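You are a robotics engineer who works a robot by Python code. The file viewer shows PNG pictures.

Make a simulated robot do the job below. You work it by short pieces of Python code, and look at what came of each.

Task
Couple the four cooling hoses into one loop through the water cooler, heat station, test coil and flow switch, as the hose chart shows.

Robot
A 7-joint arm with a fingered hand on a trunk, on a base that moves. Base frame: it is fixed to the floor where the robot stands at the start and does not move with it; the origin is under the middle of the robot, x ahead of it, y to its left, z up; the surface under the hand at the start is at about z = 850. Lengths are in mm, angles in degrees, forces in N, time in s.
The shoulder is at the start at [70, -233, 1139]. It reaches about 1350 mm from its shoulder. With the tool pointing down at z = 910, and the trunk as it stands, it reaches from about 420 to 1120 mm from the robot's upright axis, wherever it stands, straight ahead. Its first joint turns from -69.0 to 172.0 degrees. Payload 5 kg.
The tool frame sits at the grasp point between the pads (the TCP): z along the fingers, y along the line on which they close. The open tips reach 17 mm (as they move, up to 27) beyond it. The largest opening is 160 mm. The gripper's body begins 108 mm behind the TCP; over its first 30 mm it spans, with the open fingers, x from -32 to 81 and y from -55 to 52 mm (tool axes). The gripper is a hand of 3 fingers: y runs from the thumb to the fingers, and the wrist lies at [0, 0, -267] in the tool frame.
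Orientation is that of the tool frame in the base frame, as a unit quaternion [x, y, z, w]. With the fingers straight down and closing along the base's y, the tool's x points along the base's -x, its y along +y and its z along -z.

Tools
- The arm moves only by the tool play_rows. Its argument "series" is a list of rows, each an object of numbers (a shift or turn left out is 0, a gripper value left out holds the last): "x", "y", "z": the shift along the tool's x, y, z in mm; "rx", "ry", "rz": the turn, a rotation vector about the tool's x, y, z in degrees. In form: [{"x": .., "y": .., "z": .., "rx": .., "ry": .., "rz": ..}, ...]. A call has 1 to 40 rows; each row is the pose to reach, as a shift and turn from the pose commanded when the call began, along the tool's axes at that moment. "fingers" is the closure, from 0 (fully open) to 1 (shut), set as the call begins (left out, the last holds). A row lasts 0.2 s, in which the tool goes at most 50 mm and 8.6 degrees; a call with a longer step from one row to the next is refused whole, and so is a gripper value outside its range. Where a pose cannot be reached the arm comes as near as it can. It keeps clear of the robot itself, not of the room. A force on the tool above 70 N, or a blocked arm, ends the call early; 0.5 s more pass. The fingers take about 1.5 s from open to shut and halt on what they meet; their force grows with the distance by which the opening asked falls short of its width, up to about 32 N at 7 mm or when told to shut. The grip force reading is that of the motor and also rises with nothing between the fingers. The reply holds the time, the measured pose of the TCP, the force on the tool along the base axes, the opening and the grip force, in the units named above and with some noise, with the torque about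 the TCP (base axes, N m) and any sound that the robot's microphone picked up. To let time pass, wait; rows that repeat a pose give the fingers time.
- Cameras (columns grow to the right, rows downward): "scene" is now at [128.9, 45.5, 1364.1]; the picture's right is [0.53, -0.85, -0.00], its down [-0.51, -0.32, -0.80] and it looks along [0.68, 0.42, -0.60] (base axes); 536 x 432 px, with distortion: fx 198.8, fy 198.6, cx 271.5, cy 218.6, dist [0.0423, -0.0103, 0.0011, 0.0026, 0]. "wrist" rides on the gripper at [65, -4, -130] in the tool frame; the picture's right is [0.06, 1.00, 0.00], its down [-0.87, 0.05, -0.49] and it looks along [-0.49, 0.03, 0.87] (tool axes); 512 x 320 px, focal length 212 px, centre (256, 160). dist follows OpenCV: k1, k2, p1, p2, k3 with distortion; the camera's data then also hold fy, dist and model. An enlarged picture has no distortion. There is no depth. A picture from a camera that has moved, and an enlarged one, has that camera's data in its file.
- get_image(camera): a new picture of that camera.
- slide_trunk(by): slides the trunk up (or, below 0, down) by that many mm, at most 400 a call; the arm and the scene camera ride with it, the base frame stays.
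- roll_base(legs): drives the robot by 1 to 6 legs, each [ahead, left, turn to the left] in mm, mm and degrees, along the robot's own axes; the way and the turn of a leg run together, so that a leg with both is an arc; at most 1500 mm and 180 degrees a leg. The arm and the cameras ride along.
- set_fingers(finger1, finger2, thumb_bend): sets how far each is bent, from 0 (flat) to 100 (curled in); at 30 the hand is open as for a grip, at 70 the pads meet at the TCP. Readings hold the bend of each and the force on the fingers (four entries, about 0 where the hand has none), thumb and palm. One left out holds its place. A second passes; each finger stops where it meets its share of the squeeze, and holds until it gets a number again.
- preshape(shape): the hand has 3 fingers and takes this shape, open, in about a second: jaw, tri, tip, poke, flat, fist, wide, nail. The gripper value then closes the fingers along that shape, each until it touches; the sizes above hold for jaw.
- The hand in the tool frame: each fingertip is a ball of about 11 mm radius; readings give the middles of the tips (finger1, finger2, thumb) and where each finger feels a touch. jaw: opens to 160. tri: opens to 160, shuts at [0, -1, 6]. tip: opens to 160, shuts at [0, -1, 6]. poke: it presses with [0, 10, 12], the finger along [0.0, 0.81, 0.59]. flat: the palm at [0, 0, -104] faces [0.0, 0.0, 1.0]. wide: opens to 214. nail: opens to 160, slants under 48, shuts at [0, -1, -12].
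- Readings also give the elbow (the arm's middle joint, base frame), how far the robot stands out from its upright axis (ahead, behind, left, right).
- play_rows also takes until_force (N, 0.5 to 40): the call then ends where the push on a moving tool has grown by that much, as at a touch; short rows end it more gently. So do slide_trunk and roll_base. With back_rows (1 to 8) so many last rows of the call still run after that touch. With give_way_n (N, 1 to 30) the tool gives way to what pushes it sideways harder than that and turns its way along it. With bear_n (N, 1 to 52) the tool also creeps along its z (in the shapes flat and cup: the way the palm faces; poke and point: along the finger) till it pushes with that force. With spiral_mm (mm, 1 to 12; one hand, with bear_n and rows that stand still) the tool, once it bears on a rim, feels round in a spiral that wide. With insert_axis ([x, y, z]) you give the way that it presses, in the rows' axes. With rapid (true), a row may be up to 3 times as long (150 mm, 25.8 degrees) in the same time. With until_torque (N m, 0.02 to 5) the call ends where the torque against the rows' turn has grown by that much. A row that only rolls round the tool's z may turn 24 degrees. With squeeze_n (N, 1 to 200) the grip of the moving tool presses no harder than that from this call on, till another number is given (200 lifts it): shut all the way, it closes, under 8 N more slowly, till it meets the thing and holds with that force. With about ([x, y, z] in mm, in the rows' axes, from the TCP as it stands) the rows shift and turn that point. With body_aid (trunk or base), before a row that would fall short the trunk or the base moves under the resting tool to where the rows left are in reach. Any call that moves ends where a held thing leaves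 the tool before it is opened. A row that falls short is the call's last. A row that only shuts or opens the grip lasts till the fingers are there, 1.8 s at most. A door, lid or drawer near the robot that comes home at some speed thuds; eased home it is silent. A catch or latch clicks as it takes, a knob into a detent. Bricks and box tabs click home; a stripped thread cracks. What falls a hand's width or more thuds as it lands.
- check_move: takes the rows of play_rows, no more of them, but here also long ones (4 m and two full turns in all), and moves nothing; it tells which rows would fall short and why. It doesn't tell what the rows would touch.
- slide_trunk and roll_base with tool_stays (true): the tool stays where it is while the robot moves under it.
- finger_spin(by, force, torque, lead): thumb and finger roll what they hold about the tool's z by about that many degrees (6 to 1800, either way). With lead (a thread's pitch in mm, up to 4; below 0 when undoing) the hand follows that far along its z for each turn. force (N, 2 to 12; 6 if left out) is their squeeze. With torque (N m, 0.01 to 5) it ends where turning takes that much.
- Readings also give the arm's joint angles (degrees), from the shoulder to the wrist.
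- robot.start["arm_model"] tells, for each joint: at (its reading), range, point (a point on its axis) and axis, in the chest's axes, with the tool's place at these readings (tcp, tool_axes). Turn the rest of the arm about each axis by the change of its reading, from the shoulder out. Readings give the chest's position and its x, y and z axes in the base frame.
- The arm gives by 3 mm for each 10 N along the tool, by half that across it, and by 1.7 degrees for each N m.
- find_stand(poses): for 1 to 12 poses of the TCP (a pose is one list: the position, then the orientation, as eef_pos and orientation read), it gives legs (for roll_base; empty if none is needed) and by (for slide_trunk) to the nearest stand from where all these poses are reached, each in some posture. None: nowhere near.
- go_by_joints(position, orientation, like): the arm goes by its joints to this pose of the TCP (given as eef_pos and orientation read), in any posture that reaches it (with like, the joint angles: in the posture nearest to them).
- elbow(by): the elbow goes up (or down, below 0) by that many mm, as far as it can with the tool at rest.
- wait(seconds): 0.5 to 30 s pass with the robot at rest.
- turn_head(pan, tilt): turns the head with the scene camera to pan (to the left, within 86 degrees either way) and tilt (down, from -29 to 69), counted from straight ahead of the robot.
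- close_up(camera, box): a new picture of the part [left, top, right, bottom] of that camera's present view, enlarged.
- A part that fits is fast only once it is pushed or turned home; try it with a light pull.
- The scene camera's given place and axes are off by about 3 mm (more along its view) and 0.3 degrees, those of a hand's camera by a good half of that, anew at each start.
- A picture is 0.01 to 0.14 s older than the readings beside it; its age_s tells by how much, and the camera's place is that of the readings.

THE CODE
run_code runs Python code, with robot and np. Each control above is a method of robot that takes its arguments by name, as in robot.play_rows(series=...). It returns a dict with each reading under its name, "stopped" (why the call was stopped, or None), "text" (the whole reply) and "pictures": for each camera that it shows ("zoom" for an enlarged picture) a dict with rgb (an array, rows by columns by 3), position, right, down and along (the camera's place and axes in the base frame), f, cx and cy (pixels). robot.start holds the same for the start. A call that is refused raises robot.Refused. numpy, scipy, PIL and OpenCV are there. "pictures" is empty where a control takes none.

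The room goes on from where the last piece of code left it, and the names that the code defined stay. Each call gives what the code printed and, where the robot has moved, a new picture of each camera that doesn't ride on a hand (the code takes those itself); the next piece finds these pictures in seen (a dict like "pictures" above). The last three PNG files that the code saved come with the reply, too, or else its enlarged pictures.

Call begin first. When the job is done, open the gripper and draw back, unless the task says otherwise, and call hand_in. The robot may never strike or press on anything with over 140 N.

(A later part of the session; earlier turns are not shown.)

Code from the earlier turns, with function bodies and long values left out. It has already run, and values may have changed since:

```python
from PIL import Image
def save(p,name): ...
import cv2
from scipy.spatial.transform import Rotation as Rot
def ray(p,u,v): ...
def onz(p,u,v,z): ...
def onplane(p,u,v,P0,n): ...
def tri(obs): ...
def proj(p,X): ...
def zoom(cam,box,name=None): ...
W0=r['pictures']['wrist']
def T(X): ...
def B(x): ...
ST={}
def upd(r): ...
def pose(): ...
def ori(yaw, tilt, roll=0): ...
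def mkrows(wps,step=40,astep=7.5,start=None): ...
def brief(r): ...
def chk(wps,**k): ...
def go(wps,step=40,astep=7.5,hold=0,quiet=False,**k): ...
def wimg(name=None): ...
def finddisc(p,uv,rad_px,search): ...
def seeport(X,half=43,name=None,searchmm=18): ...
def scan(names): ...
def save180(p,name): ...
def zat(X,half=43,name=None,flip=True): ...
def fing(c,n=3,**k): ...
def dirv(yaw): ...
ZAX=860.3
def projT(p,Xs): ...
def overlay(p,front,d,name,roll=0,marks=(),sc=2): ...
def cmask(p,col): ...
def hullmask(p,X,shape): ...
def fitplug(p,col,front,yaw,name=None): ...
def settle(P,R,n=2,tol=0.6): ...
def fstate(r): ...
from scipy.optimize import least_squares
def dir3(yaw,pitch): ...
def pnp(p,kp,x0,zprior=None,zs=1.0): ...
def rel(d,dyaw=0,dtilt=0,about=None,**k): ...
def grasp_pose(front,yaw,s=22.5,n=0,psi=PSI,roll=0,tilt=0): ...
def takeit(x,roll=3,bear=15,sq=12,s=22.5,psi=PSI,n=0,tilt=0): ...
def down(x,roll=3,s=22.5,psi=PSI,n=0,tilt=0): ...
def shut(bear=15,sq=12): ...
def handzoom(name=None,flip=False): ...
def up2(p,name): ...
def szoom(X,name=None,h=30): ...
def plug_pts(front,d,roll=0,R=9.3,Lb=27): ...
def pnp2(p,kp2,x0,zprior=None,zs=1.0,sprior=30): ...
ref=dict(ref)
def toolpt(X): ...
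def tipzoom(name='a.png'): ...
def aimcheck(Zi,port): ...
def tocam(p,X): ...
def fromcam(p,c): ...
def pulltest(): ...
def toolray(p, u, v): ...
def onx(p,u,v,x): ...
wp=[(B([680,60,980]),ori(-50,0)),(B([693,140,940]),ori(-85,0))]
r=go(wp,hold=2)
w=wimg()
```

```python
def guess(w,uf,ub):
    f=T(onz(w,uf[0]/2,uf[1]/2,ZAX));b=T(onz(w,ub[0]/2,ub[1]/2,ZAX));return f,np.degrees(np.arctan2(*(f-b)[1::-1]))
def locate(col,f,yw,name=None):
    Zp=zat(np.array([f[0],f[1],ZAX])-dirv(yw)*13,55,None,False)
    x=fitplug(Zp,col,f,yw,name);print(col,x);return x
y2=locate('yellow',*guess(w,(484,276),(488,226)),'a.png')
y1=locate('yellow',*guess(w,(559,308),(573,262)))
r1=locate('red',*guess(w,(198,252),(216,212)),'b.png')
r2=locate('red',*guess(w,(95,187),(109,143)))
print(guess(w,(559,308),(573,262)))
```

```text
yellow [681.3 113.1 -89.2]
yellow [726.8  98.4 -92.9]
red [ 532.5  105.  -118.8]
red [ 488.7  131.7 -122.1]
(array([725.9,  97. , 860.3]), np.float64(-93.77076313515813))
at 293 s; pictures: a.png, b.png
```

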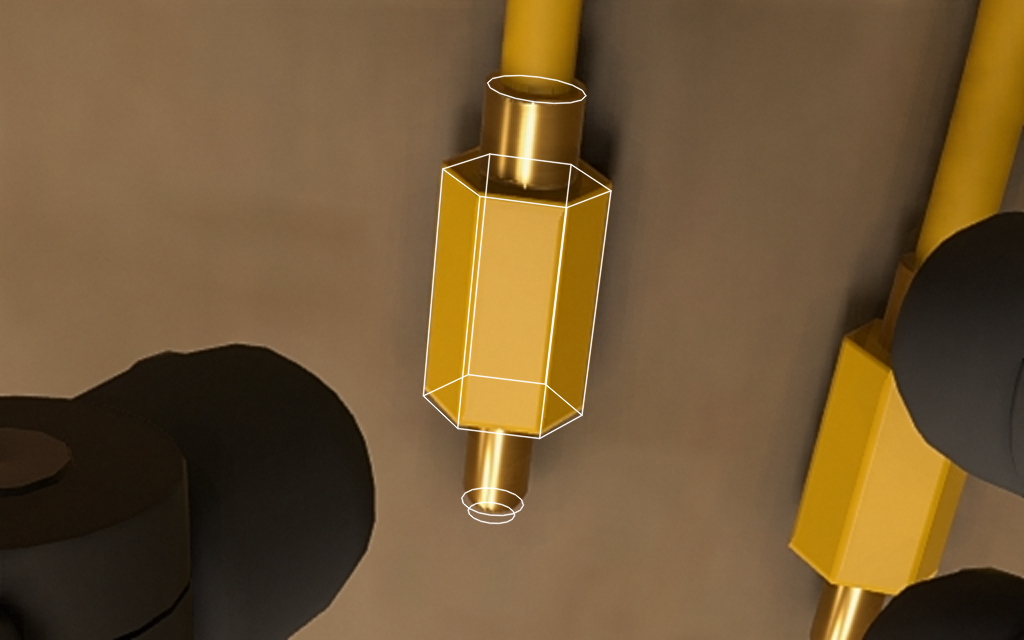

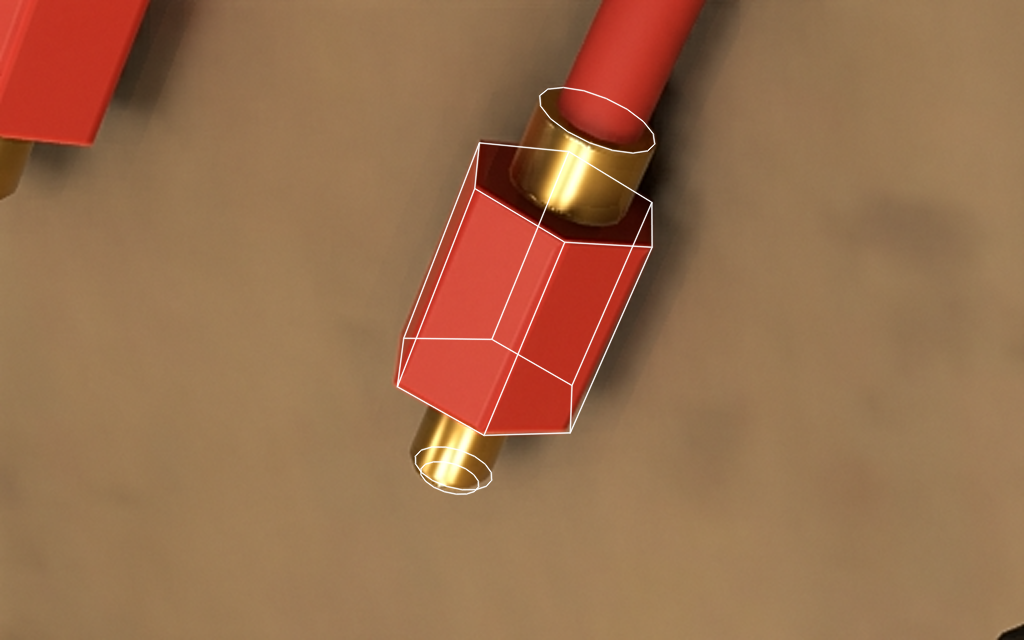

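```python
RG=ori(-89,0)
r=go([(B([678,131,895]),RG),(B([678,131,870.5]),RG)],step=8,hold=1,until_force=4);fstate(r)
if not r['stopped']:
    r=rel([-72,0,0],step=6,hold=1,until_force=6);fstate(r)
r=rel([10,0,0],step=6,quiet=True)
r=rel([0,10,60],step=15,hold=2)
w=wimg();up2(w,'a.png')
```

```text
t 296.2 P [677.  130.7 871.6] yaw -88.8 tilt -0.4 roll -0.0 F [0.6 0.4 0.8] w 40.5 gf 0.2 J [ 117.    25.1 -118.   103.9  -68.7   19.7  165.4]  
tips [[15.4, 29.7, 4.8], [-15.2, 29.8, 5.9], [-0.3, -30.7, 3.8]] ff [0.1, 0.0, 0.1, 0.0, 0.0, 0.0] touch None w 40.5 gf 0.2
t 299.6 P [605.2 132.3 871.3] yaw -88.8 tilt -0.4 roll -0.0 F [-0.5 -0.2 -0.2] w 40.5 gf 0.0 J [ 117.8   27.9 -115.8  114.2  -68.9   17.2  172.9]  
tips [[15.4, 29.7, 4.8], [-15.2, 29.8, 5.9], [-0.3, -30.7, 3.8]] ff [0.1, 0.0, 0.1, 0.0, 0.1, 0.0] touch None w 40.5 gf 0.0
t 302.0 P [616.2 142.8 931.9] yaw -88.8 tilt -0.4 roll -0.0 F [ 0.1 -0.9 -0.8] w 40.5 gf 0.1 J [ 121.4   27.  -113.5  111.8  -71.7   22.5  171.7]
at 302 s; pictures: scene, a.png
```

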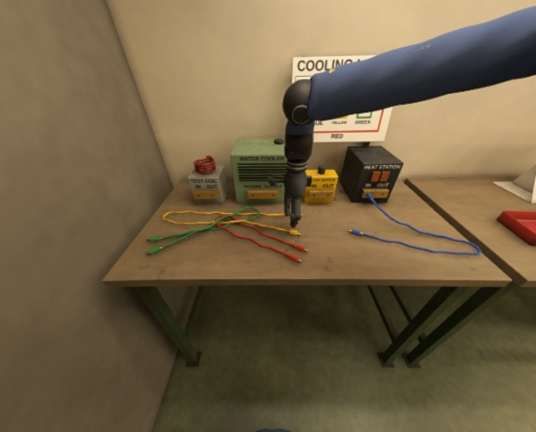

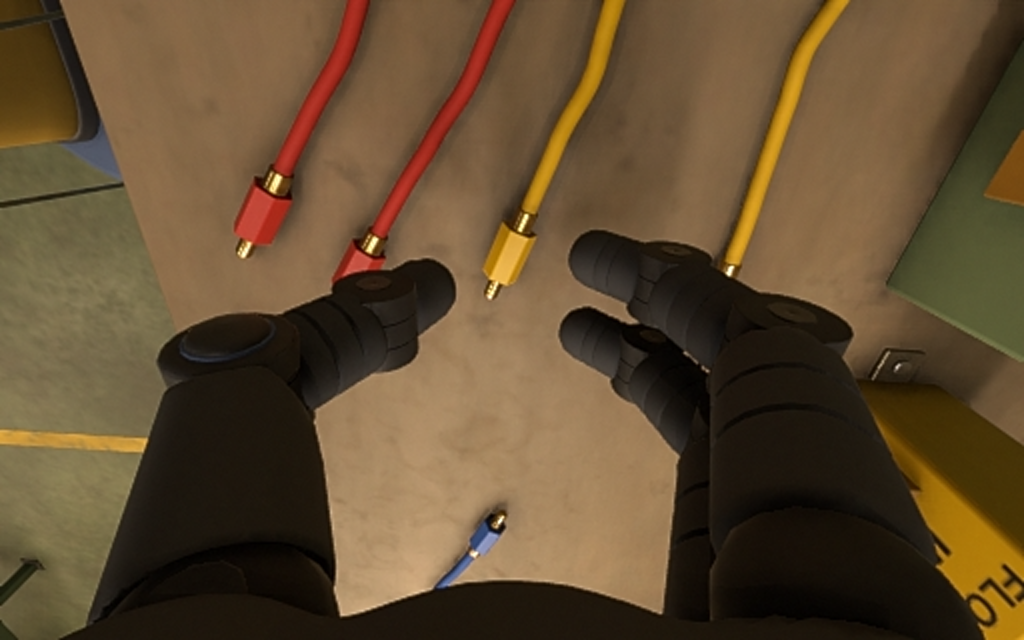

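```python
print(T(ST['r']['elbow']))
r=upd(robot.elbow(by=120)); brief(r); print(T(r['elbow']),[l for l in r['text'].split('\n') if 'allow' in l or 'elbow' in l])
y2=locate('yellow',*guess(w,(499,280),(517,234)))
c=chk([(B([620,150,930]),ori(-125,0)),(B([620,150,850]),ori(-125,0))])
```

```text
[ 438.2 -238.9 1397. ]
t 302.9 P [616.1 142.4 931.6] yaw -88.8 tilt -0.4 roll -0.0 F [-0.1  0.1  0.7] w 40.5 gf 0.0 J [ 124.8   25.6 -118.4  112.2  -66.9   24.1  172.7]  
[ 426.1 -229.3 1424. ] ['elbow: [480.0, -61.4, 1424.0]']
yellow [ 609.2  118.  -107.6]
7 would fall short: row 1, 2, 3, 4, 5, 6, 7 (row 1: joint 7 at its end (1 is at the shoulder); short by 1.0 mm and 4.0 degrees; another posture of the arm reaches the last pose; with body_aid the robot looks for a place from which the rows are in reach)
fingertips at the last pose, as now bent (base frame): [[557.0, 368.0, 844.0], [550.0, 339.0, 844.0], [494.0, 369.0, 845.0]]
at 303 s; pictures: scene, 400_zoom.png
```

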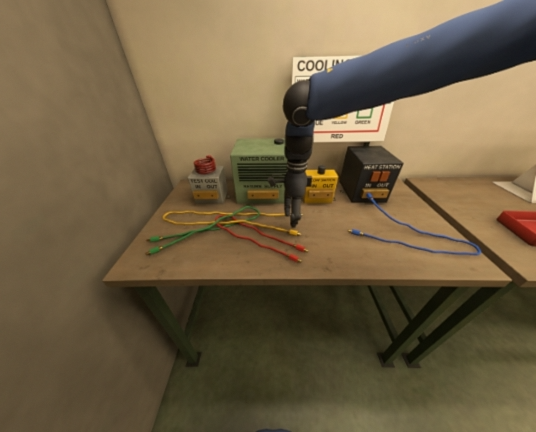

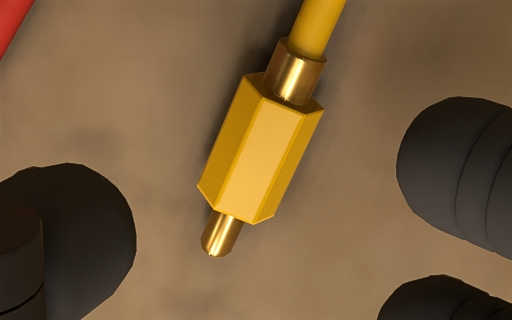

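```python
AM=robot.start['arm_model']
at=np.array(AM['at']);rng=np.array(AM['range']);pts=np.array(AM['point']);axs=np.array(AM['axis']);axs/=np.linalg.norm(axs,axis=1)[:,None]
tcp0=np.array(AM['tcp']);TA=np.array(AM['tool_axes']).T
def fk(q):
    R=np.eye(3);t=np.zeros(3);J=[]
    for i in range(7):
        J.append(R@pts[i]+t)
        Ri=Rot.from_rotvec(axs[i]*np.radians(q[i]-at[i])).as_matrix();ti=pts[i]-Ri@pts[i]
        t=R@ti+t;R=R@Ri
    return R@tcp0+t,R@TA,J
r=ST['r'];C=np.array(r['chest position']);CA=np.array(r['chest axes']).T
p,R_,J=fk(r['joint angles']);print(C+CA@p,r['eef_pos'],np.degrees(Rot.from_matrix((CA@R_).T@pose()[1]).magnitude()))
def ik(P,R,C,CA,q0,fix=None):
    def res(q):
        p,Rq,J=fk(q);e=list((C+CA@p-P)/5)+list(np.degrees(Rot.from_matrix((CA@Rq).T@R).as_rotvec()))
        if fix is not None: e.append((q[fix[0]]-fix[1])*0.3)
        return np.array(e)
    s=least_squares(res,q0);return s.x,s.cost
q=np.array(r['joint angles'])
for j3 in [-146,-135,-125,-115,-105,-95,-85,-70]:
    qq,c=ik(B([570,150,850]),ori(-120,0),C,CA,q,(2,j3));print(j3,qq,round(c,3),T(C+CA@fk(qq)[2][3]))
```

```text
[520.5 352.9 933.9] [524.2, 353.7, 931.6] 0.17527976892000308
-146 [ 136.8   10.4 -146.   119.8  -32.3   22.   217.2] 0.0 [ 395.3 -100.5 1522.4]
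-135 [ 130.    18.  -135.   119.2  -46.6   19.7  213.5] 0.0 [ 423.9 -168.1 1466.9]
-125 [ 123.2   23.2 -125.   118.6  -58.1   17.2  210.9] 0.0 [ 445.4 -212.1 1409.8]
-115 [ 116.    26.8 -115.   117.9  -68.3   14.5  208.9] 0.0 [ 462.9 -242.1 1350.4]
-105 [ 108.5   29.1 -105.   117.2  -77.6   11.6  207.3] 0.0 [ 476.6 -260.5 1290.4]
-95 [100.9  30.2 -95.  116.5 -86.4   8.6 206.3] 0.0 [ 487.2 -268.9 1230.5]
-85 [ 93.3  30.1 -85.  115.8 -94.9   5.4 205.6] 0.0 [ 494.9 -268.1 1170.7]
-70 [  82.1   27.9  -70.   114.6 -107.9    0.3  205.5] 0.0 [ 501.2 -249.6 1080.8]
at 303 s; pictures: none, as the robot has not moved
```

```python
def chestat(a,l,h,z=1139):
    Rz=Rot.from_euler('z',21+h,degrees=True).as_matrix();return B([a,l,0])+Rz@np.array([8,0,0])+[0,0,z],Rz
def bestq(P,R,C,CA):
    best=None
    for j3 in [-140,-125,-110,-100]:
        qq,c=ik(P,R,C,CA,np.array([120,25,j3,110,-68,15,100.]),(2,j3))
        qq[6]=(qq[6]+100)%360-100
        m=min((qq-rng[:,0]).min(),(rng[:,1]-qq).min())
        if c<0.01 and (best is None or m>best[0]): best=(m,qq)
    return best
tg=dict(y2=([620,152,848],-107),r1=([550,136,848],-119),r2=([508,162,848],-122),hout=([765,-258,900],0),coil=([765,531,900],0),g=([560,590,848],110))
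for base in [(-83,216,0),(-83,430,0),(-200,430,0),(-300,430,0),(-200,430,25),(-300,430,25),(-200,430,-25),(-300,350,0)]:
    C_,CA_=chestat(*base);s=''
    for n,(P,yw) in tg.items():
        b=bestq(B(P),ori(yw,0),C_,CA_);s+=' %s:%s'%(n,'--' if b is None else '%.0f/%.0f'%(b[0],b[1][6]))
    print(base,s)
```

```text
(-83, 216, 0)  y2:-16/188 r1:-35/207 r2:-45/217 hout:7/37 coil:3/77 g:6/-10
(-83, 430, 0)  y2:1/171 r1:-15/187 r2:-25/197 hout:7/11 coil:22/78 g:22/-4
(-200, 430, 0)  y2:9/163 r1:-4/176 r2:-14/186 hout:-- coil:11/56 g:22/-18
(-300, 430, 0)  y2:13/153 r1:3/167 r2:-3/175 hout:-- coil:-- g:19/-32
(-200, 430, 25)  y2:3/163 r1:-7/179 r2:-16/188 hout:-6/-6 coil:9/67 g:19/-14
(-300, 430, 25)  y2:7/156 r1:1/171 r2:-7/179 hout:-- coil:7/58 g:16/-26
(-200, 430, -25)  y2:14/158 r1:2/170 r2:-5/177 hout:-- coil:-- g:-3/-43
(-300, 350, 0)  y2:12/160 r1:-2/174 r2:-10/182 hout:-- coil:-- g:11/-32
at 303 s; pictures: none, as the robot has not moved
```

```python
r=go([(B([630,140,960]),ori(-80,0))],hold=1)
r=upd(robot.roll_base(legs=[[-25,115,0]]));brief(r);print(r['robot x, y, heading'],T(list(r['robot x, y, heading'][:2])+[0]))
r=go([(B([612,140,935]),ori(-98,0))],hold=2)
y2=locate('yellow',y2[:2],y2[2],'a.png')
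c=chk([(B([765,-258,900]),ori(0,3))])
```

```text
t 303.7 P [629.7 140.2 960.1] yaw -80.1 tilt 0.3 roll 0.2 F [ 0.9  0.4 -0.8] w 40.5 gf 0.0 J [ 127.3   24.7 -119.2  109.9  -67.6   26.9  162. ]  
t 305.3 P [602.6 255.5 961.5] yaw -80.2 tilt 0.5 roll 0.1 F [-1.   0.3  0.3] w 40.5 gf 0.0 J [ 127.3   24.6 -119.1  109.9  -67.6   26.9  162.1]  
[-215.0, 269.5, 21.3] [-104.1  328.6    0. ]
t 306.5 P [613.5 140.4 934.5] yaw -97.9 tilt -0.3 roll -0.1 F [-0.4 -0.5  0.5] w 40.5 gf 0.0 J [ 127.    34.6 -123.3  111.3  -69.1   23.8  170.3]  
yellow [ 609.5  119.3 -107.6]
14 every row is in reach
fingertips at the last pose, as now bent (base frame): [[783.0, 55.0, 894.0], [811.0, 66.0, 896.0], [819.0, 3.0, 897.0]]
at 307 s; pictures: scene, a.png
```

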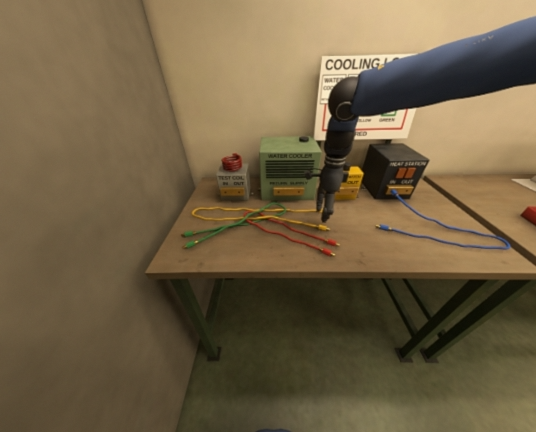

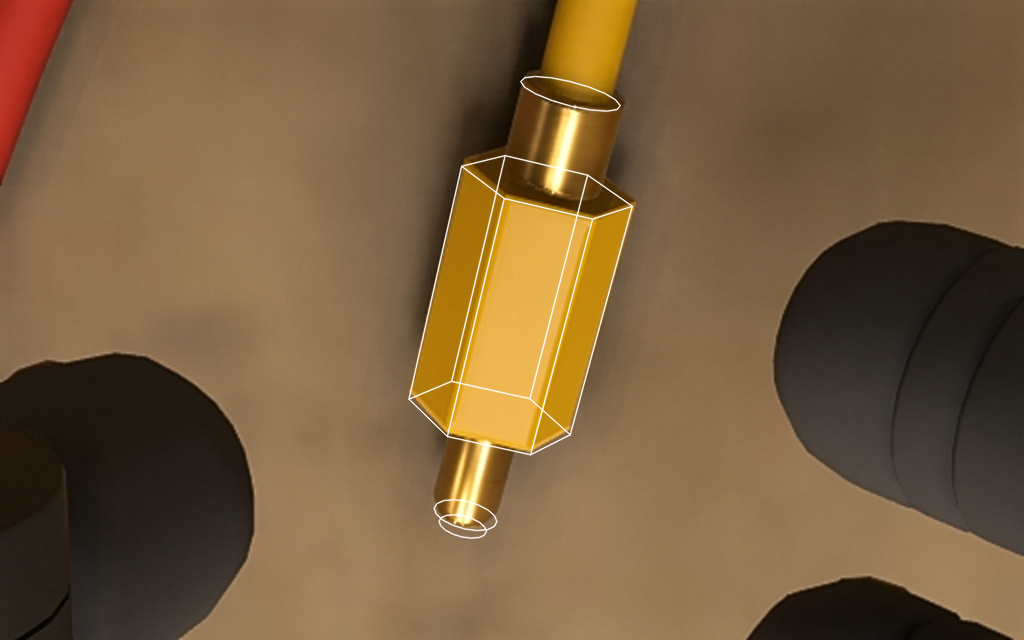

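```python
RG=ori(-95,0)
r=go([(B([613,127,895]),RG),(B([613,127,870.5]),RG)],step=8,hold=1,until_force=4);fstate(r)
if not r['stopped']:
    r=rel([50,-2,0],step=5,hold=1,until_force=6);fstate(r)
r=rel([-8,0,0],step=6,quiet=True)
r=rel([0,15,70],step=15,hold=2)
r=upd(robot.preshape(shape='nail')); r=fing(0.81,5,squeeze_n=5)
r=rel([0,0,-25],step=15,hold=2)
y2=locate('yellow',[650,113],-92,'a.png')
```

```text
t 310.0 P [612.7 124.3 871.3] yaw -95.2 tilt -0.2 roll 0.0 F [-0.5  0.4 -0.5] w 40.5 gf 0.0 J [ 121.8   36.1 -123.9  112.1  -67.8   18.   167.1]  
tips [[15.4, 29.7, 4.8], [-15.2, 29.8, 5.9], [-0.3, -30.7, 3.8]] ff [0.0, 0.1, 0.1, 0.0, 0.0, 0.0] touch None w 40.5 gf 0.0
t 313.2 P [663.9 123.3 870.4] yaw -95.2 tilt -0.2 roll 0.0 F [-0.3  0.3 -0.1] w 40.5 gf 0.0 J [ 120.7   33.5 -124.8  104.7  -67.6   20.   162.6]  
tips [[15.4, 29.7, 4.8], [-15.2, 29.8, 5.9], [-0.3, -30.7, 3.8]] ff [0.1, 0.0, 0.1, 0.0, 0.1, 0.0] touch None w 40.5 gf 0.0
t 315.5 P [656.4 139.2 940.6] yaw -95.2 tilt -0.1 roll -0.1 F [ 0.1  0.6 -0.8] w 40.5 gf 0.1 J [ 125.    32.7 -122.1  104.7  -71.4   24.7  163. ]  
t 320.7 P [656. 138. 914.] yaw -95.2 tilt -0.2 roll 0.0 F [0.1 0.4 0.1] w 30.9 gf 0.1 J [ 123.5   32.8 -123.1  105.3  -69.7   22.9  163.7]  
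yellow [649.5 111.3 -95.6]
at 321 s; pictures: scene, a.png
```

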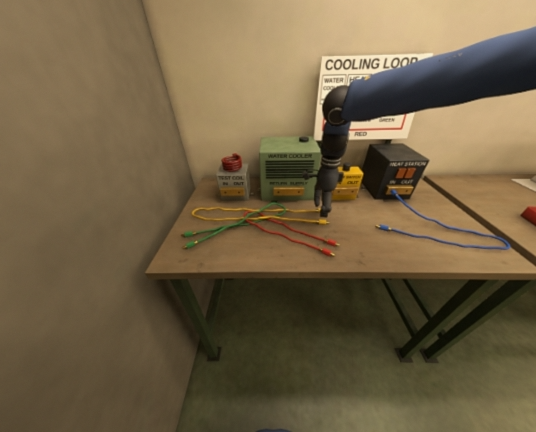

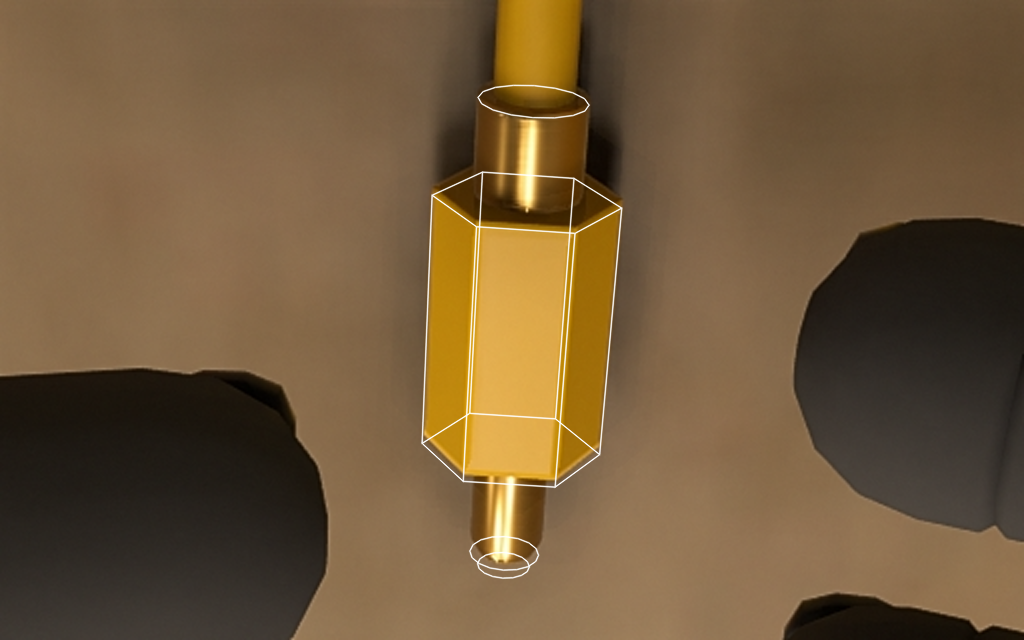

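```python
def camaxes(p): return np.column_stack([p['right'],p['down'],p['along']])
hz=handzoom(); MC=pose()[1].T@camaxes(hz); print(np.round(MC,3).tolist())
MC0=Rot.from_quat(robot.start['orientation']).as_matrix().T@camaxes(W0); print(np.round(MC0,3).tolist())
MC=Rot.from_matrix(np.array([MC,MC0])).mean().as_matrix()
def pose_pic(p):
    R=Rot.from_matrix(camaxes(p)@MC.T).as_matrix();return p['position']-R@np.array([65,-4,-130.]),R
def gofrom(p,wps,step=40,astep=7.5,hold=0,**k):
    rows=mkrows(wps,step,astep,start=pose_pic(p)); rows+=[rows[-1]]*hold
    r=upd(robot.play_rows(series=rows,**k));brief(r);return r
def pick(x,s=35.5,psi=0,n=1.5,roll=0.5,sq=16):
    p=wimg()
    G,RG=grasp_pose(x[:2],x[2],roll=roll,s=s,psi=psi,n=n)
    r=gofrom(p,[(B(G+[0,0,885]),RG),(B(G+[0,0,856]),RG)],step=8,hold=2,until_force=4)
    if r['stopped'] : fstate(r); raise RuntimeError('touched early')
    r=upd(robot.play_rows(series=[dict(z=0)]*10,bear_n=5)); brief(r);fstate(r)
    if r['eef_pos'][2]>851.5: raise RuntimeError('too high')
    ims=[handzoom()['rgb']]
    r=upd(robot.play_rows(series=[dict(z=0)]*8,fingers=1.0,squeeze_n=5,bear_n=6)); fstate(r)
    ims.append(handzoom()['rgb'])
    r=rel([0,0,12],step=1.2,hold=2);fstate(r);ims.append(handzoom()['rgb'])
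    for q in [10,sq]:
        r=upd(robot.play_rows(series=[dict(z=0)]*7,fingers=1.0,squeeze_n=q))
    fstate(r);ims.append(handzoom()['rgb'])
    Image.fromarray(np.vstack([np.hstack(ims[i:i+2]) for i in (0,2)])).save('a.png')
    return r
r=pick(y2,s=36.2)
```

```text
[[0.063, -0.869, -0.491], [0.998, 0.056, 0.029], [0.002, -0.492, 0.871]]
[[0.064, -0.869, -0.491], [0.998, 0.056, 0.031], [0.0, -0.492, 0.871]]
t 323.7 P [655.2 148.6 857.2] yaw -95.2 tilt 0.2 roll 0.5 F [ 1.  -1.3  0. ] w 30.9 gf 0.0 J [ 119.2   31.9 -123.8  106.1  -67.1   18.1  165.8]  
t 325.9 P [654.4 147.4 848.8] yaw -95.2 tilt 0.1 roll 0.5 F [-1.3 -1.9  7.2] w 30.9 gf 0.0 J [ 118.5   32.1 -123.7  106.   -66.8   17.4  165.7]  
   > touch: [[16.8, 18.8, -1.2], [-9.0, 19.6, -0.9], [-0.1, -27.3, -2.2]]
tips [[14.9, 26.5, -11.8], [-16.0, 25.6, -12.3], [-0.2, -26.0, -13.2]] ff [3.0, 0.3, 0.0, 0.0, 3.6, 0.0] touch [[16.8, 18.8, -1.2], [-9.0, 19.6, -0.9], [-0.1, -27.3, -2.2]] w 30.9 gf 0.0
tips [[14.8, 5.7, -12.1], [-15.0, 16.1, -11.9], [-0.3, -20.7, -14.4]] ff [2.6, 1.0, 0.1, 0.1, 4.9, 0.1] touch [[14.6, 7.2, -2.2], [-16.3, 7.1, -10.8], [-0.1, -14.4, -7.0]] w 8.4 gf 5.2
t 330.7 P [654.1 147.  858.3] yaw -95.2 tilt 0.2 roll 0.5 F [ 0.3 -1.1 -0.2] w 7.1 gf 5.0 J [ 119.1   32.2 -123.2  106.1  -67.6   18.   165.6]  
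   > touch: [-, [-16.4, 6.8, -10.3], [-0.2, -9.7, -11.1]]
tips [[15.0, 7.7, -10.2], [-15.0, 16.1, -11.9], [0.2, -19.7, -11.8]] ff [0.0, 1.6, 0.1, 0.0, 3.7, 0.0] touch [None, [-16.4, 6.8, -10.3], [-0.2, -9.7, -11.1]] w 7.1 gf 5.0
tips [[15.3, 5.5, -11.7], [-14.4, 14.5, -11.0], [0.9, -17.8, -13.4]] ff [0.1, 7.1, 0.0, 0.1, 12.5, 0.1] touch [None, [-15.0, 7.5, -9.3], [-0.5, -10.0, -11.3]] w 3.6 gf 16.3
at 334 s; pictures: scene, a.png
```

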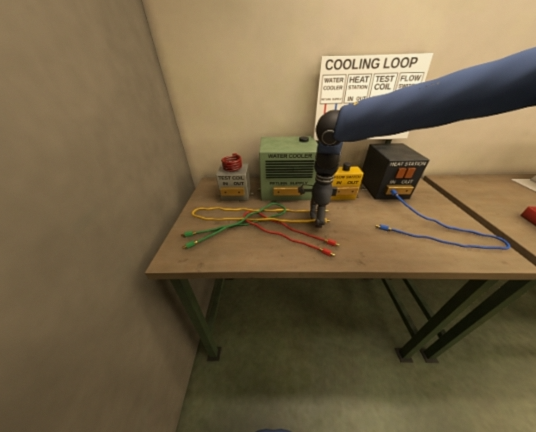

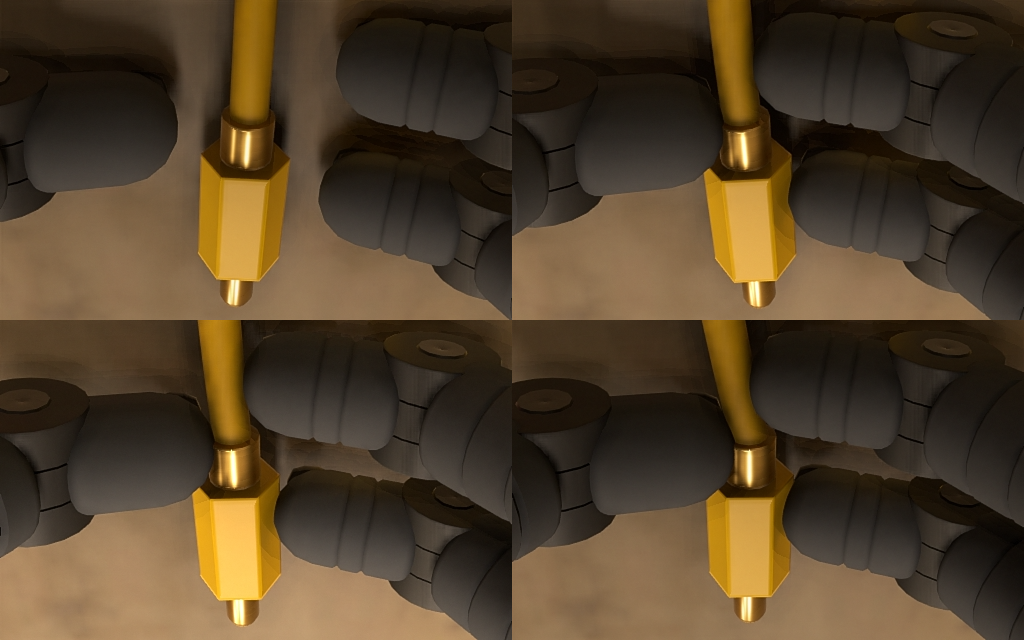

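```python
r=go([(B([660,100,895]),ori(-92,0)),(B([665,-50,920]),ori(-85,0))],step=6,hold=2,until_force=6);fstate(r);print(r.get('mean force'))
def overview(name='a.png',box=[150,150,530,290]):
    return zoom('scene',box,name)
zoom('scene',[160,150,360,290],'a.png');zoom('scene',[330,150,530,290],'b.png');
```

```text
t 343.0 P [665.5 -48.8 921.2] yaw -85.2 tilt 0.1 roll 0.1 F [ 0.4  1.4 -0.2] w 4.0 gf 7.2 J [ 128.4   44.9 -131.3  101.5  -72.7   22.8  135.8]  
   > touch: [-, [-15.0, 7.0, -9.3], [-1.0, -10.0, -11.5]]
tips [[15.1, 7.2, -11.0], [-14.4, 14.5, -11.0], [0.6, -19.1, -12.3]] ff [0.1, 4.0, 0.1, 0.1, 8.0, 0.0] touch [None, [-15.0, 7.0, -9.3], [-1.0, -10.0, -11.5]] w 4.0 gf 7.2
[-0.15, 0.68, -0.67]
at 343 s; pictures: scene, a.png, b.png
```

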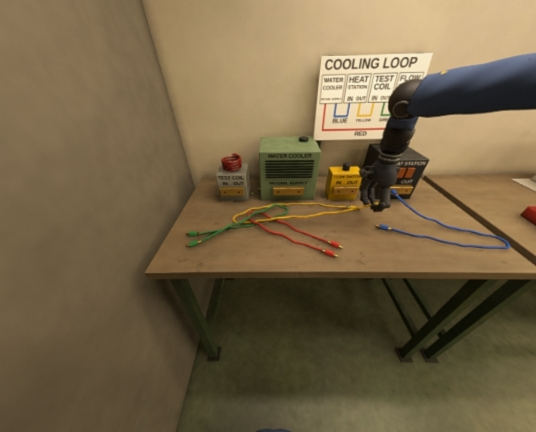

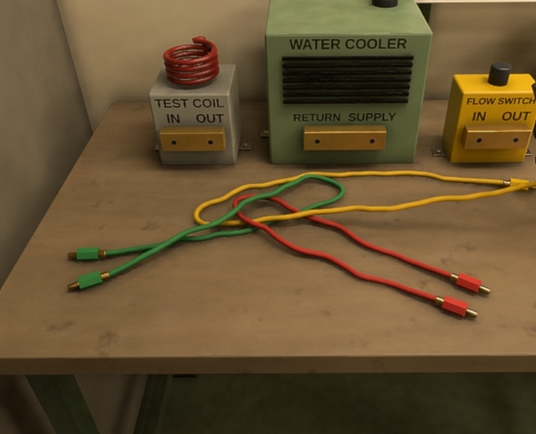

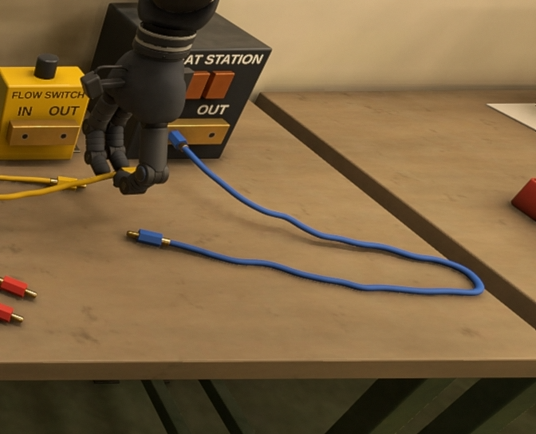

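```python
r=upd(robot.play_rows(series=[dict(z=0)]*7,fingers=1.0,squeeze_n=16));fstate(r)
Zw=zoom('scene',[222,185,312,240]);up2(Zw,'a.png')
handzoom('b.png');
```

```text
tips [[15.1, 7.2, -11.0], [-14.4, 14.5, -11.0], [0.6, -19.1, -12.3]] ff [0.0, 4.0, 0.0, 0.0, 8.1, 0.0] touch [None, [-15.0, 6.7, -9.6], [-1.3, -10.3, -10.3]] w 4.0 gf 7.5
at 345 s; pictures: scene, a.png, b.png
```

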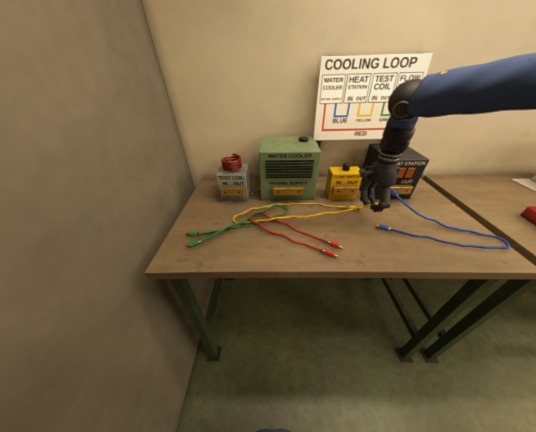

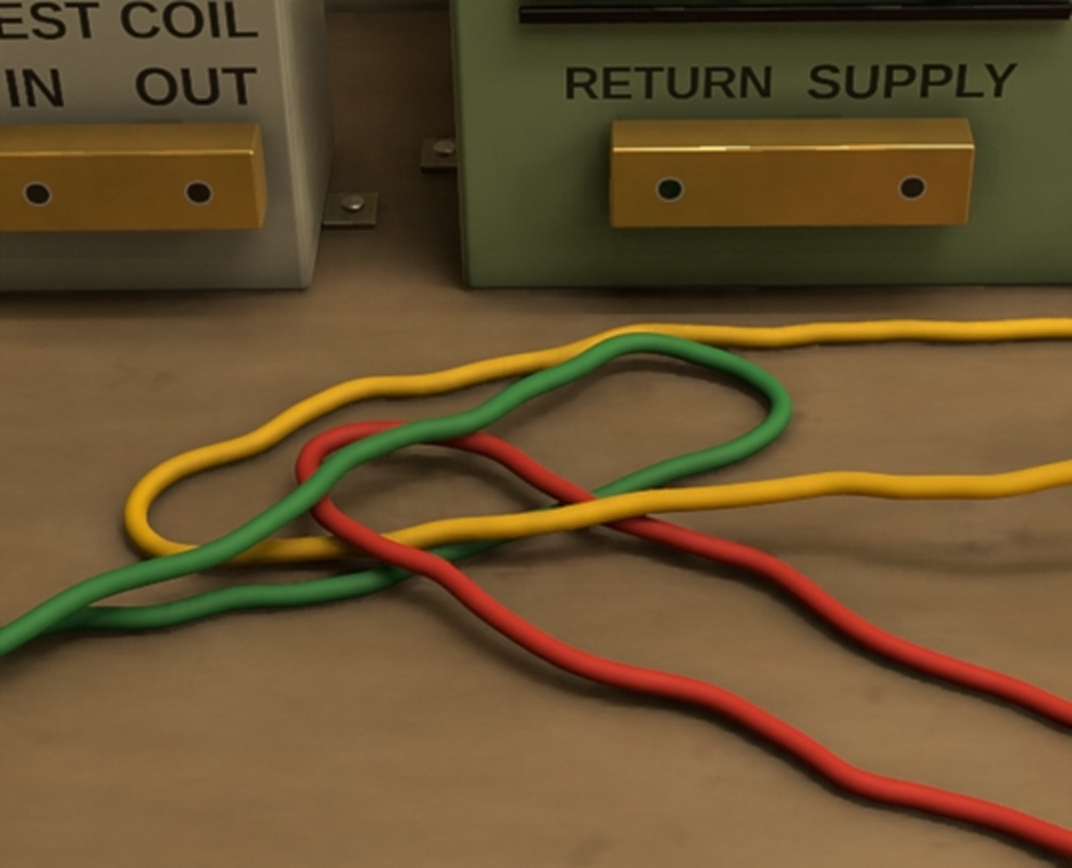

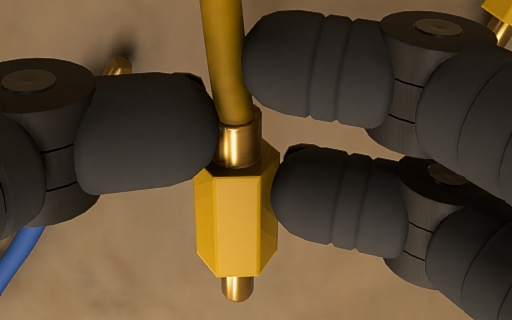

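```python
def topview(name='a.png',z=858,sc=0.9):
    p=zoom('scene',[140,150,535,300]) if False else robot.get_image(camera='scene')['pictures']['scene']
    tiles=[zoom('scene',b) for b in ([140,160,290,285],[270,160,420,285],[386,160,536,285])]
    aa=np.arange(860,380,-1/sc);ll=np.arange(730,-520,-1/sc)
    Lg,Ag=np.meshgrid(ll,aa);X=np.stack([Ag,Lg,np.full_like(Ag,z)],-1).reshape(-1,3)
    out=np.zeros(Ag.shape+(3,),np.uint8)
    for t in tiles:
        uv=projT(t,X).reshape(Ag.shape+(2,)).astype(np.float32)
        im=cv2.remap(t['rgb'],uv[...,0],uv[...,1],cv2.INTER_LINEAR)
        h,w_=t['rgb'].shape[:2];ok=(uv[...,0]>0)&(uv[...,0]<w_-1)&(uv[...,1]>0)&(uv[...,1]<h-1)
        out[ok]=im[ok]
    for a in range(400,861,100):
        y=int((860-a)*sc);cv2.line(out,(0,y),(12,y),(255,255,255),1);cv2.putText(out,str(a),(14,y+4),0,0.4,(255,255,255),1)
        for l in range(-500,731,100): cv2.drawMarker(out,(int((730-l)*sc),y),(230,230,230),cv2.MARKER_CROSS,5,1)
    for l in range(-500,731,100): cv2.putText(out,str(l),(int((730-l)*sc)-12,out.shape[0]-4),0,0.4,(255,255,255),1)
    Image.fromarray(out).save(name)
topview('a.png')
r=go([(B([650,-115,905]),ori(-85,0))],step=6,hold=2,until_force=5);fstate(r);print(r.get('mean force'))
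topview('b.png')
```

```text
t 348.0 P [ 649.3 -114.8  905.1] yaw -85.2 tilt 0.1 roll 0.1 F [-0.2  0.6 -1.1] w 4.0 gf 7.6 J [ 129.8   49.9 -134.8  101.5  -72.9   21.   130.3]  
   > touch: [-, [-15.7, 7.1, -9.3], [-0.6, -10.2, -10.6]]
tips [[15.1, 7.2, -11.0], [-14.4, 14.5, -11.0], [0.6, -19.1, -12.3]] ff [0.0, 3.9, 0.0, 0.0, 8.0, 0.0] touch [None, [-15.7, 7.1, -9.3], [-0.6, -10.2, -10.6]] w 4.0 gf 7.6
[-0.24, 0.85, -0.85]
at 348 s; pictures: scene, a.png, b.png
```

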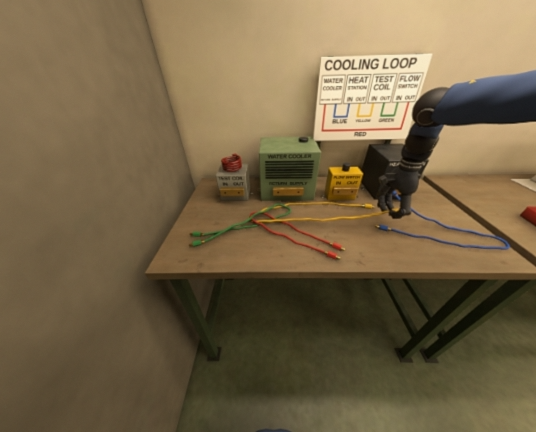

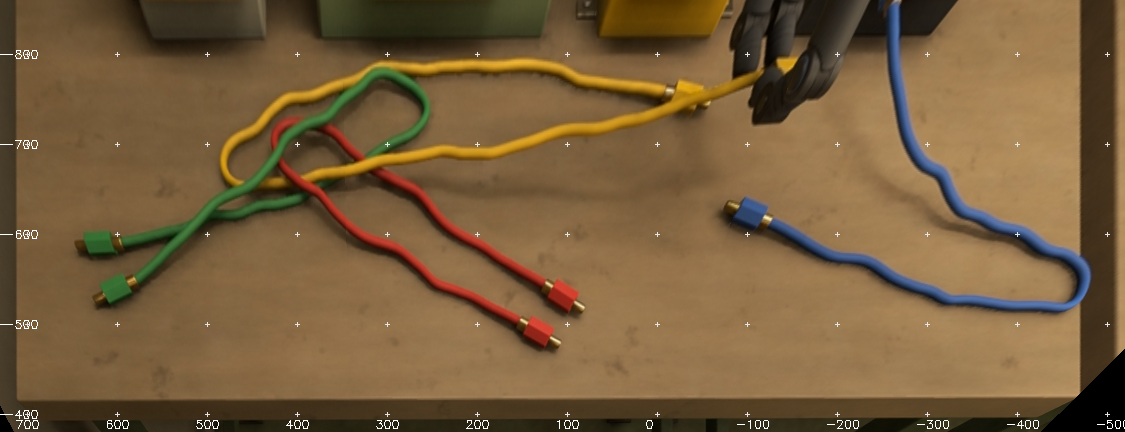

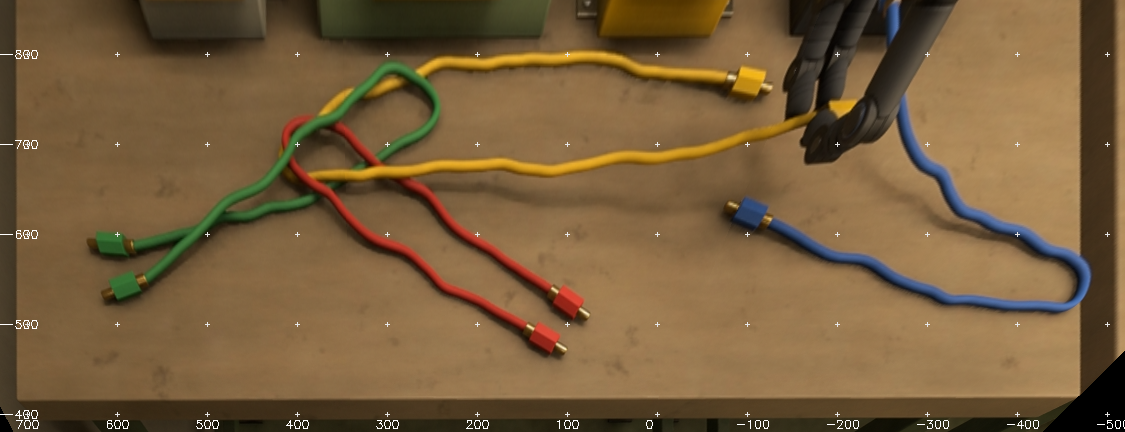

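```python
r=go([(B([590,-112,905]),ori(-93,0)),(B([520,-100,895]),ori(-102,0)),(B([520,-100,858]),ori(-102,0))],step=6,hold=1,until_force=5);fstate(r)
r=upd(robot.play_rows(series=[dict(z=0)]*5,fingers=1.0,squeeze_n=18));fstate(r)
r=upd(robot.play_rows(series=[dict(z=0)]*3,fingers=0.98,squeeze_n=18));fstate(r)
r=upd(robot.play_rows(series=[dict(z=0)]*6,fingers=1.0,squeeze_n=18));fstate(r)
def putdown():
    r=rel([0,0,-14],step=1.5,until_force=2.5)
    r=fing(0.81,5,squeeze_n=5)
    r=rel([0,0,70],step=12,hold=1)
putdown()
r=go([(B([600,-100,1050]),ori(-90,0))],hold=1)
topview('a.png')
```

```text
t 355.4 P [ 520.8 -100.3  856.9] yaw -101.7 tilt -0.1 roll -0.1 F [0.6 1.  0. ] w 3.5 gf 7.1 J [ 132.4   59.8 -135.2  120.2  -74.1   13.5  155.9]  
   > touch: [-, [-14.8, 6.9, -8.4], [-1.5, -9.9, -10.0]]
tips [[15.1, 7.6, -9.4], [-14.4, 14.5, -11.0], [0.0, -17.9, -12.5]] ff [0.0, 3.8, 0.0, 0.0, 8.3, 0.1] touch [None, [-14.8, 6.9, -8.4], [-1.5, -9.9, -10.0]] w 3.5 gf 7.1
tips [[15.1, 7.6, -9.4], [-14.4, 14.5, -11.0], [0.0, -17.9, -12.5]] ff [0.0, 3.8, 0.0, 0.1, 8.1, 0.0] touch [None, [-14.7, 7.6, -7.6], [-1.1, -10.3, -10.3]] w 3.5 gf 8.4
tips [[15.3, 11.4, -10.9], [-14.4, 14.5, -11.0], [-0.2, -16.3, -12.2]] ff [0.0, 4.7, 0.0, 0.1, 7.2, 0.0] touch [None, [-13.4, 6.8, -7.0], [-3.6, -8.1, -9.3]] w 5.3 gf 10.0
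tips [[15.7, 10.9, -12.0], [-14.4, 14.5, -11.0], [-0.3, -16.0, -12.2]] ff [0.0, 5.0, 0.0, 0.1, 8.2, 0.1] touch [None, [-14.2, 6.9, -8.2], [-3.3, -8.7, -9.9]] w 5.2 gf 8.2
t 360.9 P [521.1 -99.9 850.9] yaw -101.8 tilt -0.0 roll -0.2 F [0.9 0.7 1. ] w 5.1 gf 13.3 J [ 131.9   59.9 -135.1  120.2  -74.    13.   155.9] STOP stopped in row 6: the force on the tool changed by as much as was asked; the commanded pose now lies on the row's line, as far along as the tool got
   > touch: [-, [-14.5, 6.2, -9.1], [-4.2, -8.9, -9.2]]
t 364.6 P [520.6 -98.7 922. ] yaw -101.6 tilt -0.1 roll -0.1 F [-1.1  0.7  0.4] w 29.5 gf 0.1 J [ 137.    59.6 -132.5  119.6  -79.2   18.7  155. ]  
t 366.0 P [ 599.7 -102.6 1049.1] yaw -90.3 tilt -0.2 roll 0.0 F [-0.3 -0.5 -0.3] w 29.5 gf 0.1 J [ 143.7   49.1 -135.3  104.8  -81.4   30.6  134.9]
at 366 s; pictures: scene, a.png
```

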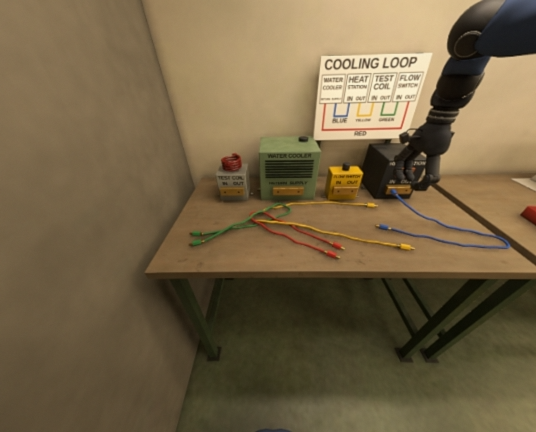

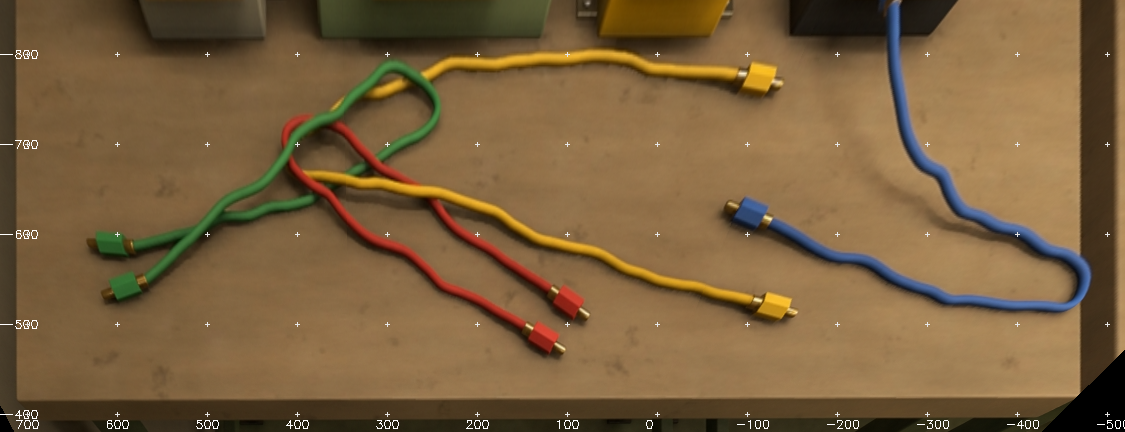

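```python
r=upd(robot.preshape(shape='jaw'))
r=go([(B([700,-105,960]),ori(-90,0,-10))],hold=2)
y1=locate('yellow',[768,-122],-95,'a.png')
w=wimg();up2(w,'b.png')
```

```text
t 368.9 P [ 699.6 -103.7  961. ] yaw -90.1 tilt -0.0 roll -9.9 F [ 0.2  0.5 -0.7] w 159.0 gf 0.1 J [ 129.3   36.9 -139.4   84.1  -79.6   38.2  124. ]  
yellow [ 758.2 -122.3 -101.8]
at 369 s; pictures: scene, a.png, b.png
```

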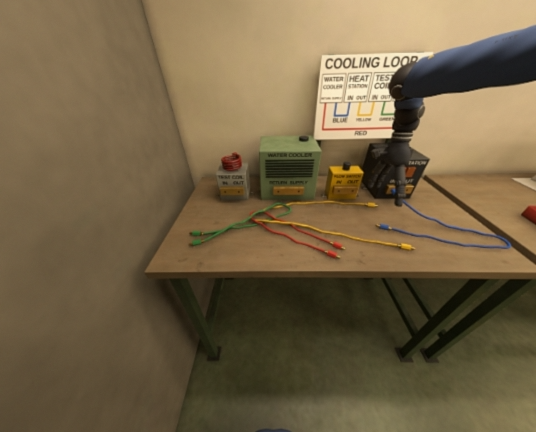

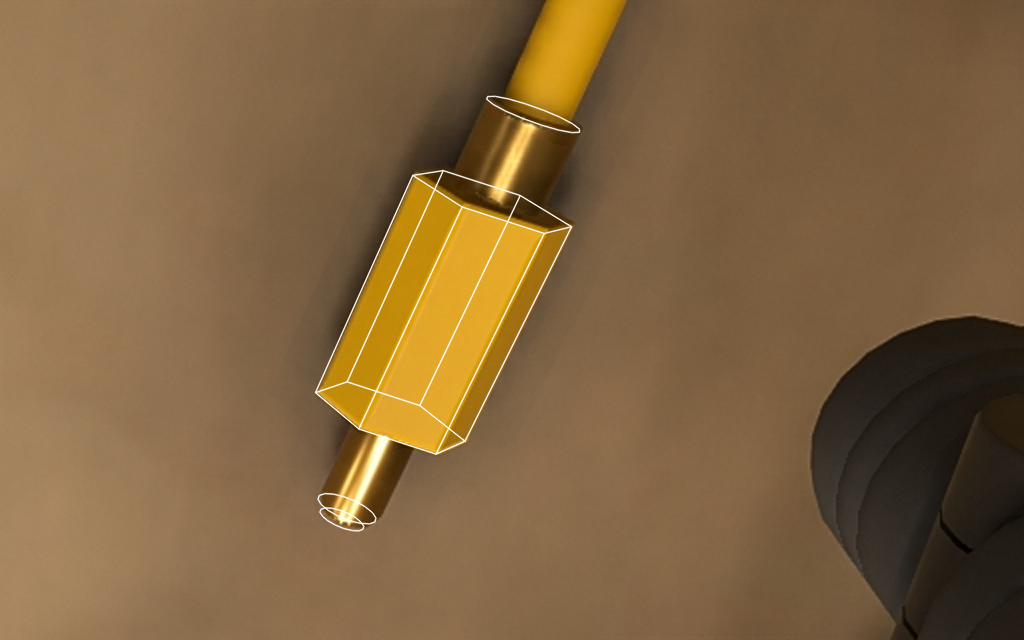

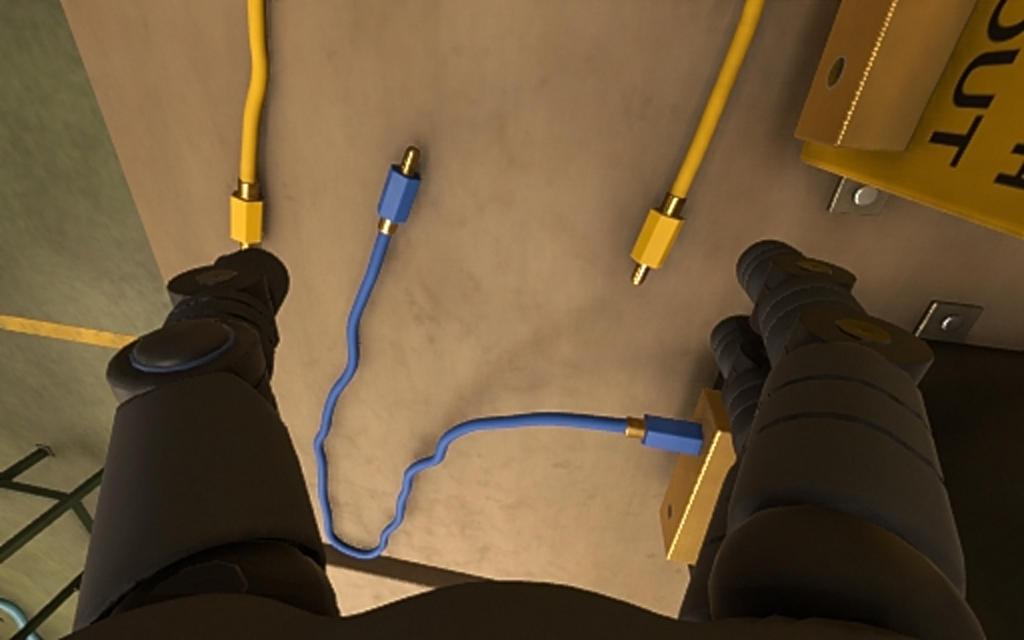

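```python
RG=ori(-92,0,-10)
r=go([(B([702,-98,920]),RG),(B([702,-98,886.5]),RG)],step=6,hold=1,until_force=4);fstate(r)
if r['stopped']: r=rel([0,0,1.5],quiet=True)
r=rel([-62,0,0],step=5,hold=1,until_force=6);fstate(r)
r=rel([6,0,0],quiet=True)
r=go([(B([650,-95,940]),RG),(B([700,-85,950]),ori(-105,0))],hold=1)
r=upd(robot.preshape(shape='nail')); r=fing(0.81,5,squeeze_n=5)
r=go([(B([715,-85,915]),ori(-105,0))],hold=2)
y1=locate('yellow',[708,-120],-108,'a.png')
```

```text
t 372.3 P [703.  -99.3 886.5] yaw -91.9 tilt -0.2 roll -10.2 F [ 0.  -0.5  0.3] w 159.0 gf 0.0 J [ 123.6   38.2 -137.9   85.1  -75.4   34.4  129.1]  
tips [[15.3, 91.0, 6.1], [-14.7, 89.5, 6.4], [0.6, -91.6, 4.6]] ff [0.1, 0.0, 0.1, 0.0, 0.0, 0.0] touch None w 159.0 gf 0.0
t 375.6 P [641.9 -99.  887.1] yaw -91.9 tilt -0.2 roll -10.2 F [0.2 0.3 0.1] w 159.1 gf 0.0 J [ 127.    43.8 -137.2   95.6  -75.7   30.9  134. ]  
   > touch: [[13.8, 83.3, 12.4], -, -]
tips [[15.3, 91.0, 6.1], [-14.7, 89.5, 6.4], [0.6, -91.6, 4.6]] ff [0.4, 0.0, 0.0, 0.0, 0.0, 0.1] touch [[13.8, 83.3, 12.4], None, None] w 159.1 gf 0.0
t 377.8 P [701.2 -86.1 950.2] yaw -104.9 tilt 0.2 roll -0.1 F [0.5 0.7 0.2] w 159.1 gf 0.1 J [ 129.9   43.1 -133.7   93.7  -74.4   26.6  148.4]  
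t 383.0 P [713.4 -86.  914.9] yaw -105.0 tilt 0.0 roll 0.3 F [ 0.6 -0.   0.1] w 31.6 gf 0.1 J [ 126.5   43.1 -133.2   92.6  -72.2   24.3  148.5]  
yellow [ 704.9 -114.5 -111.9]
at 383 s; pictures: scene, a.png
```

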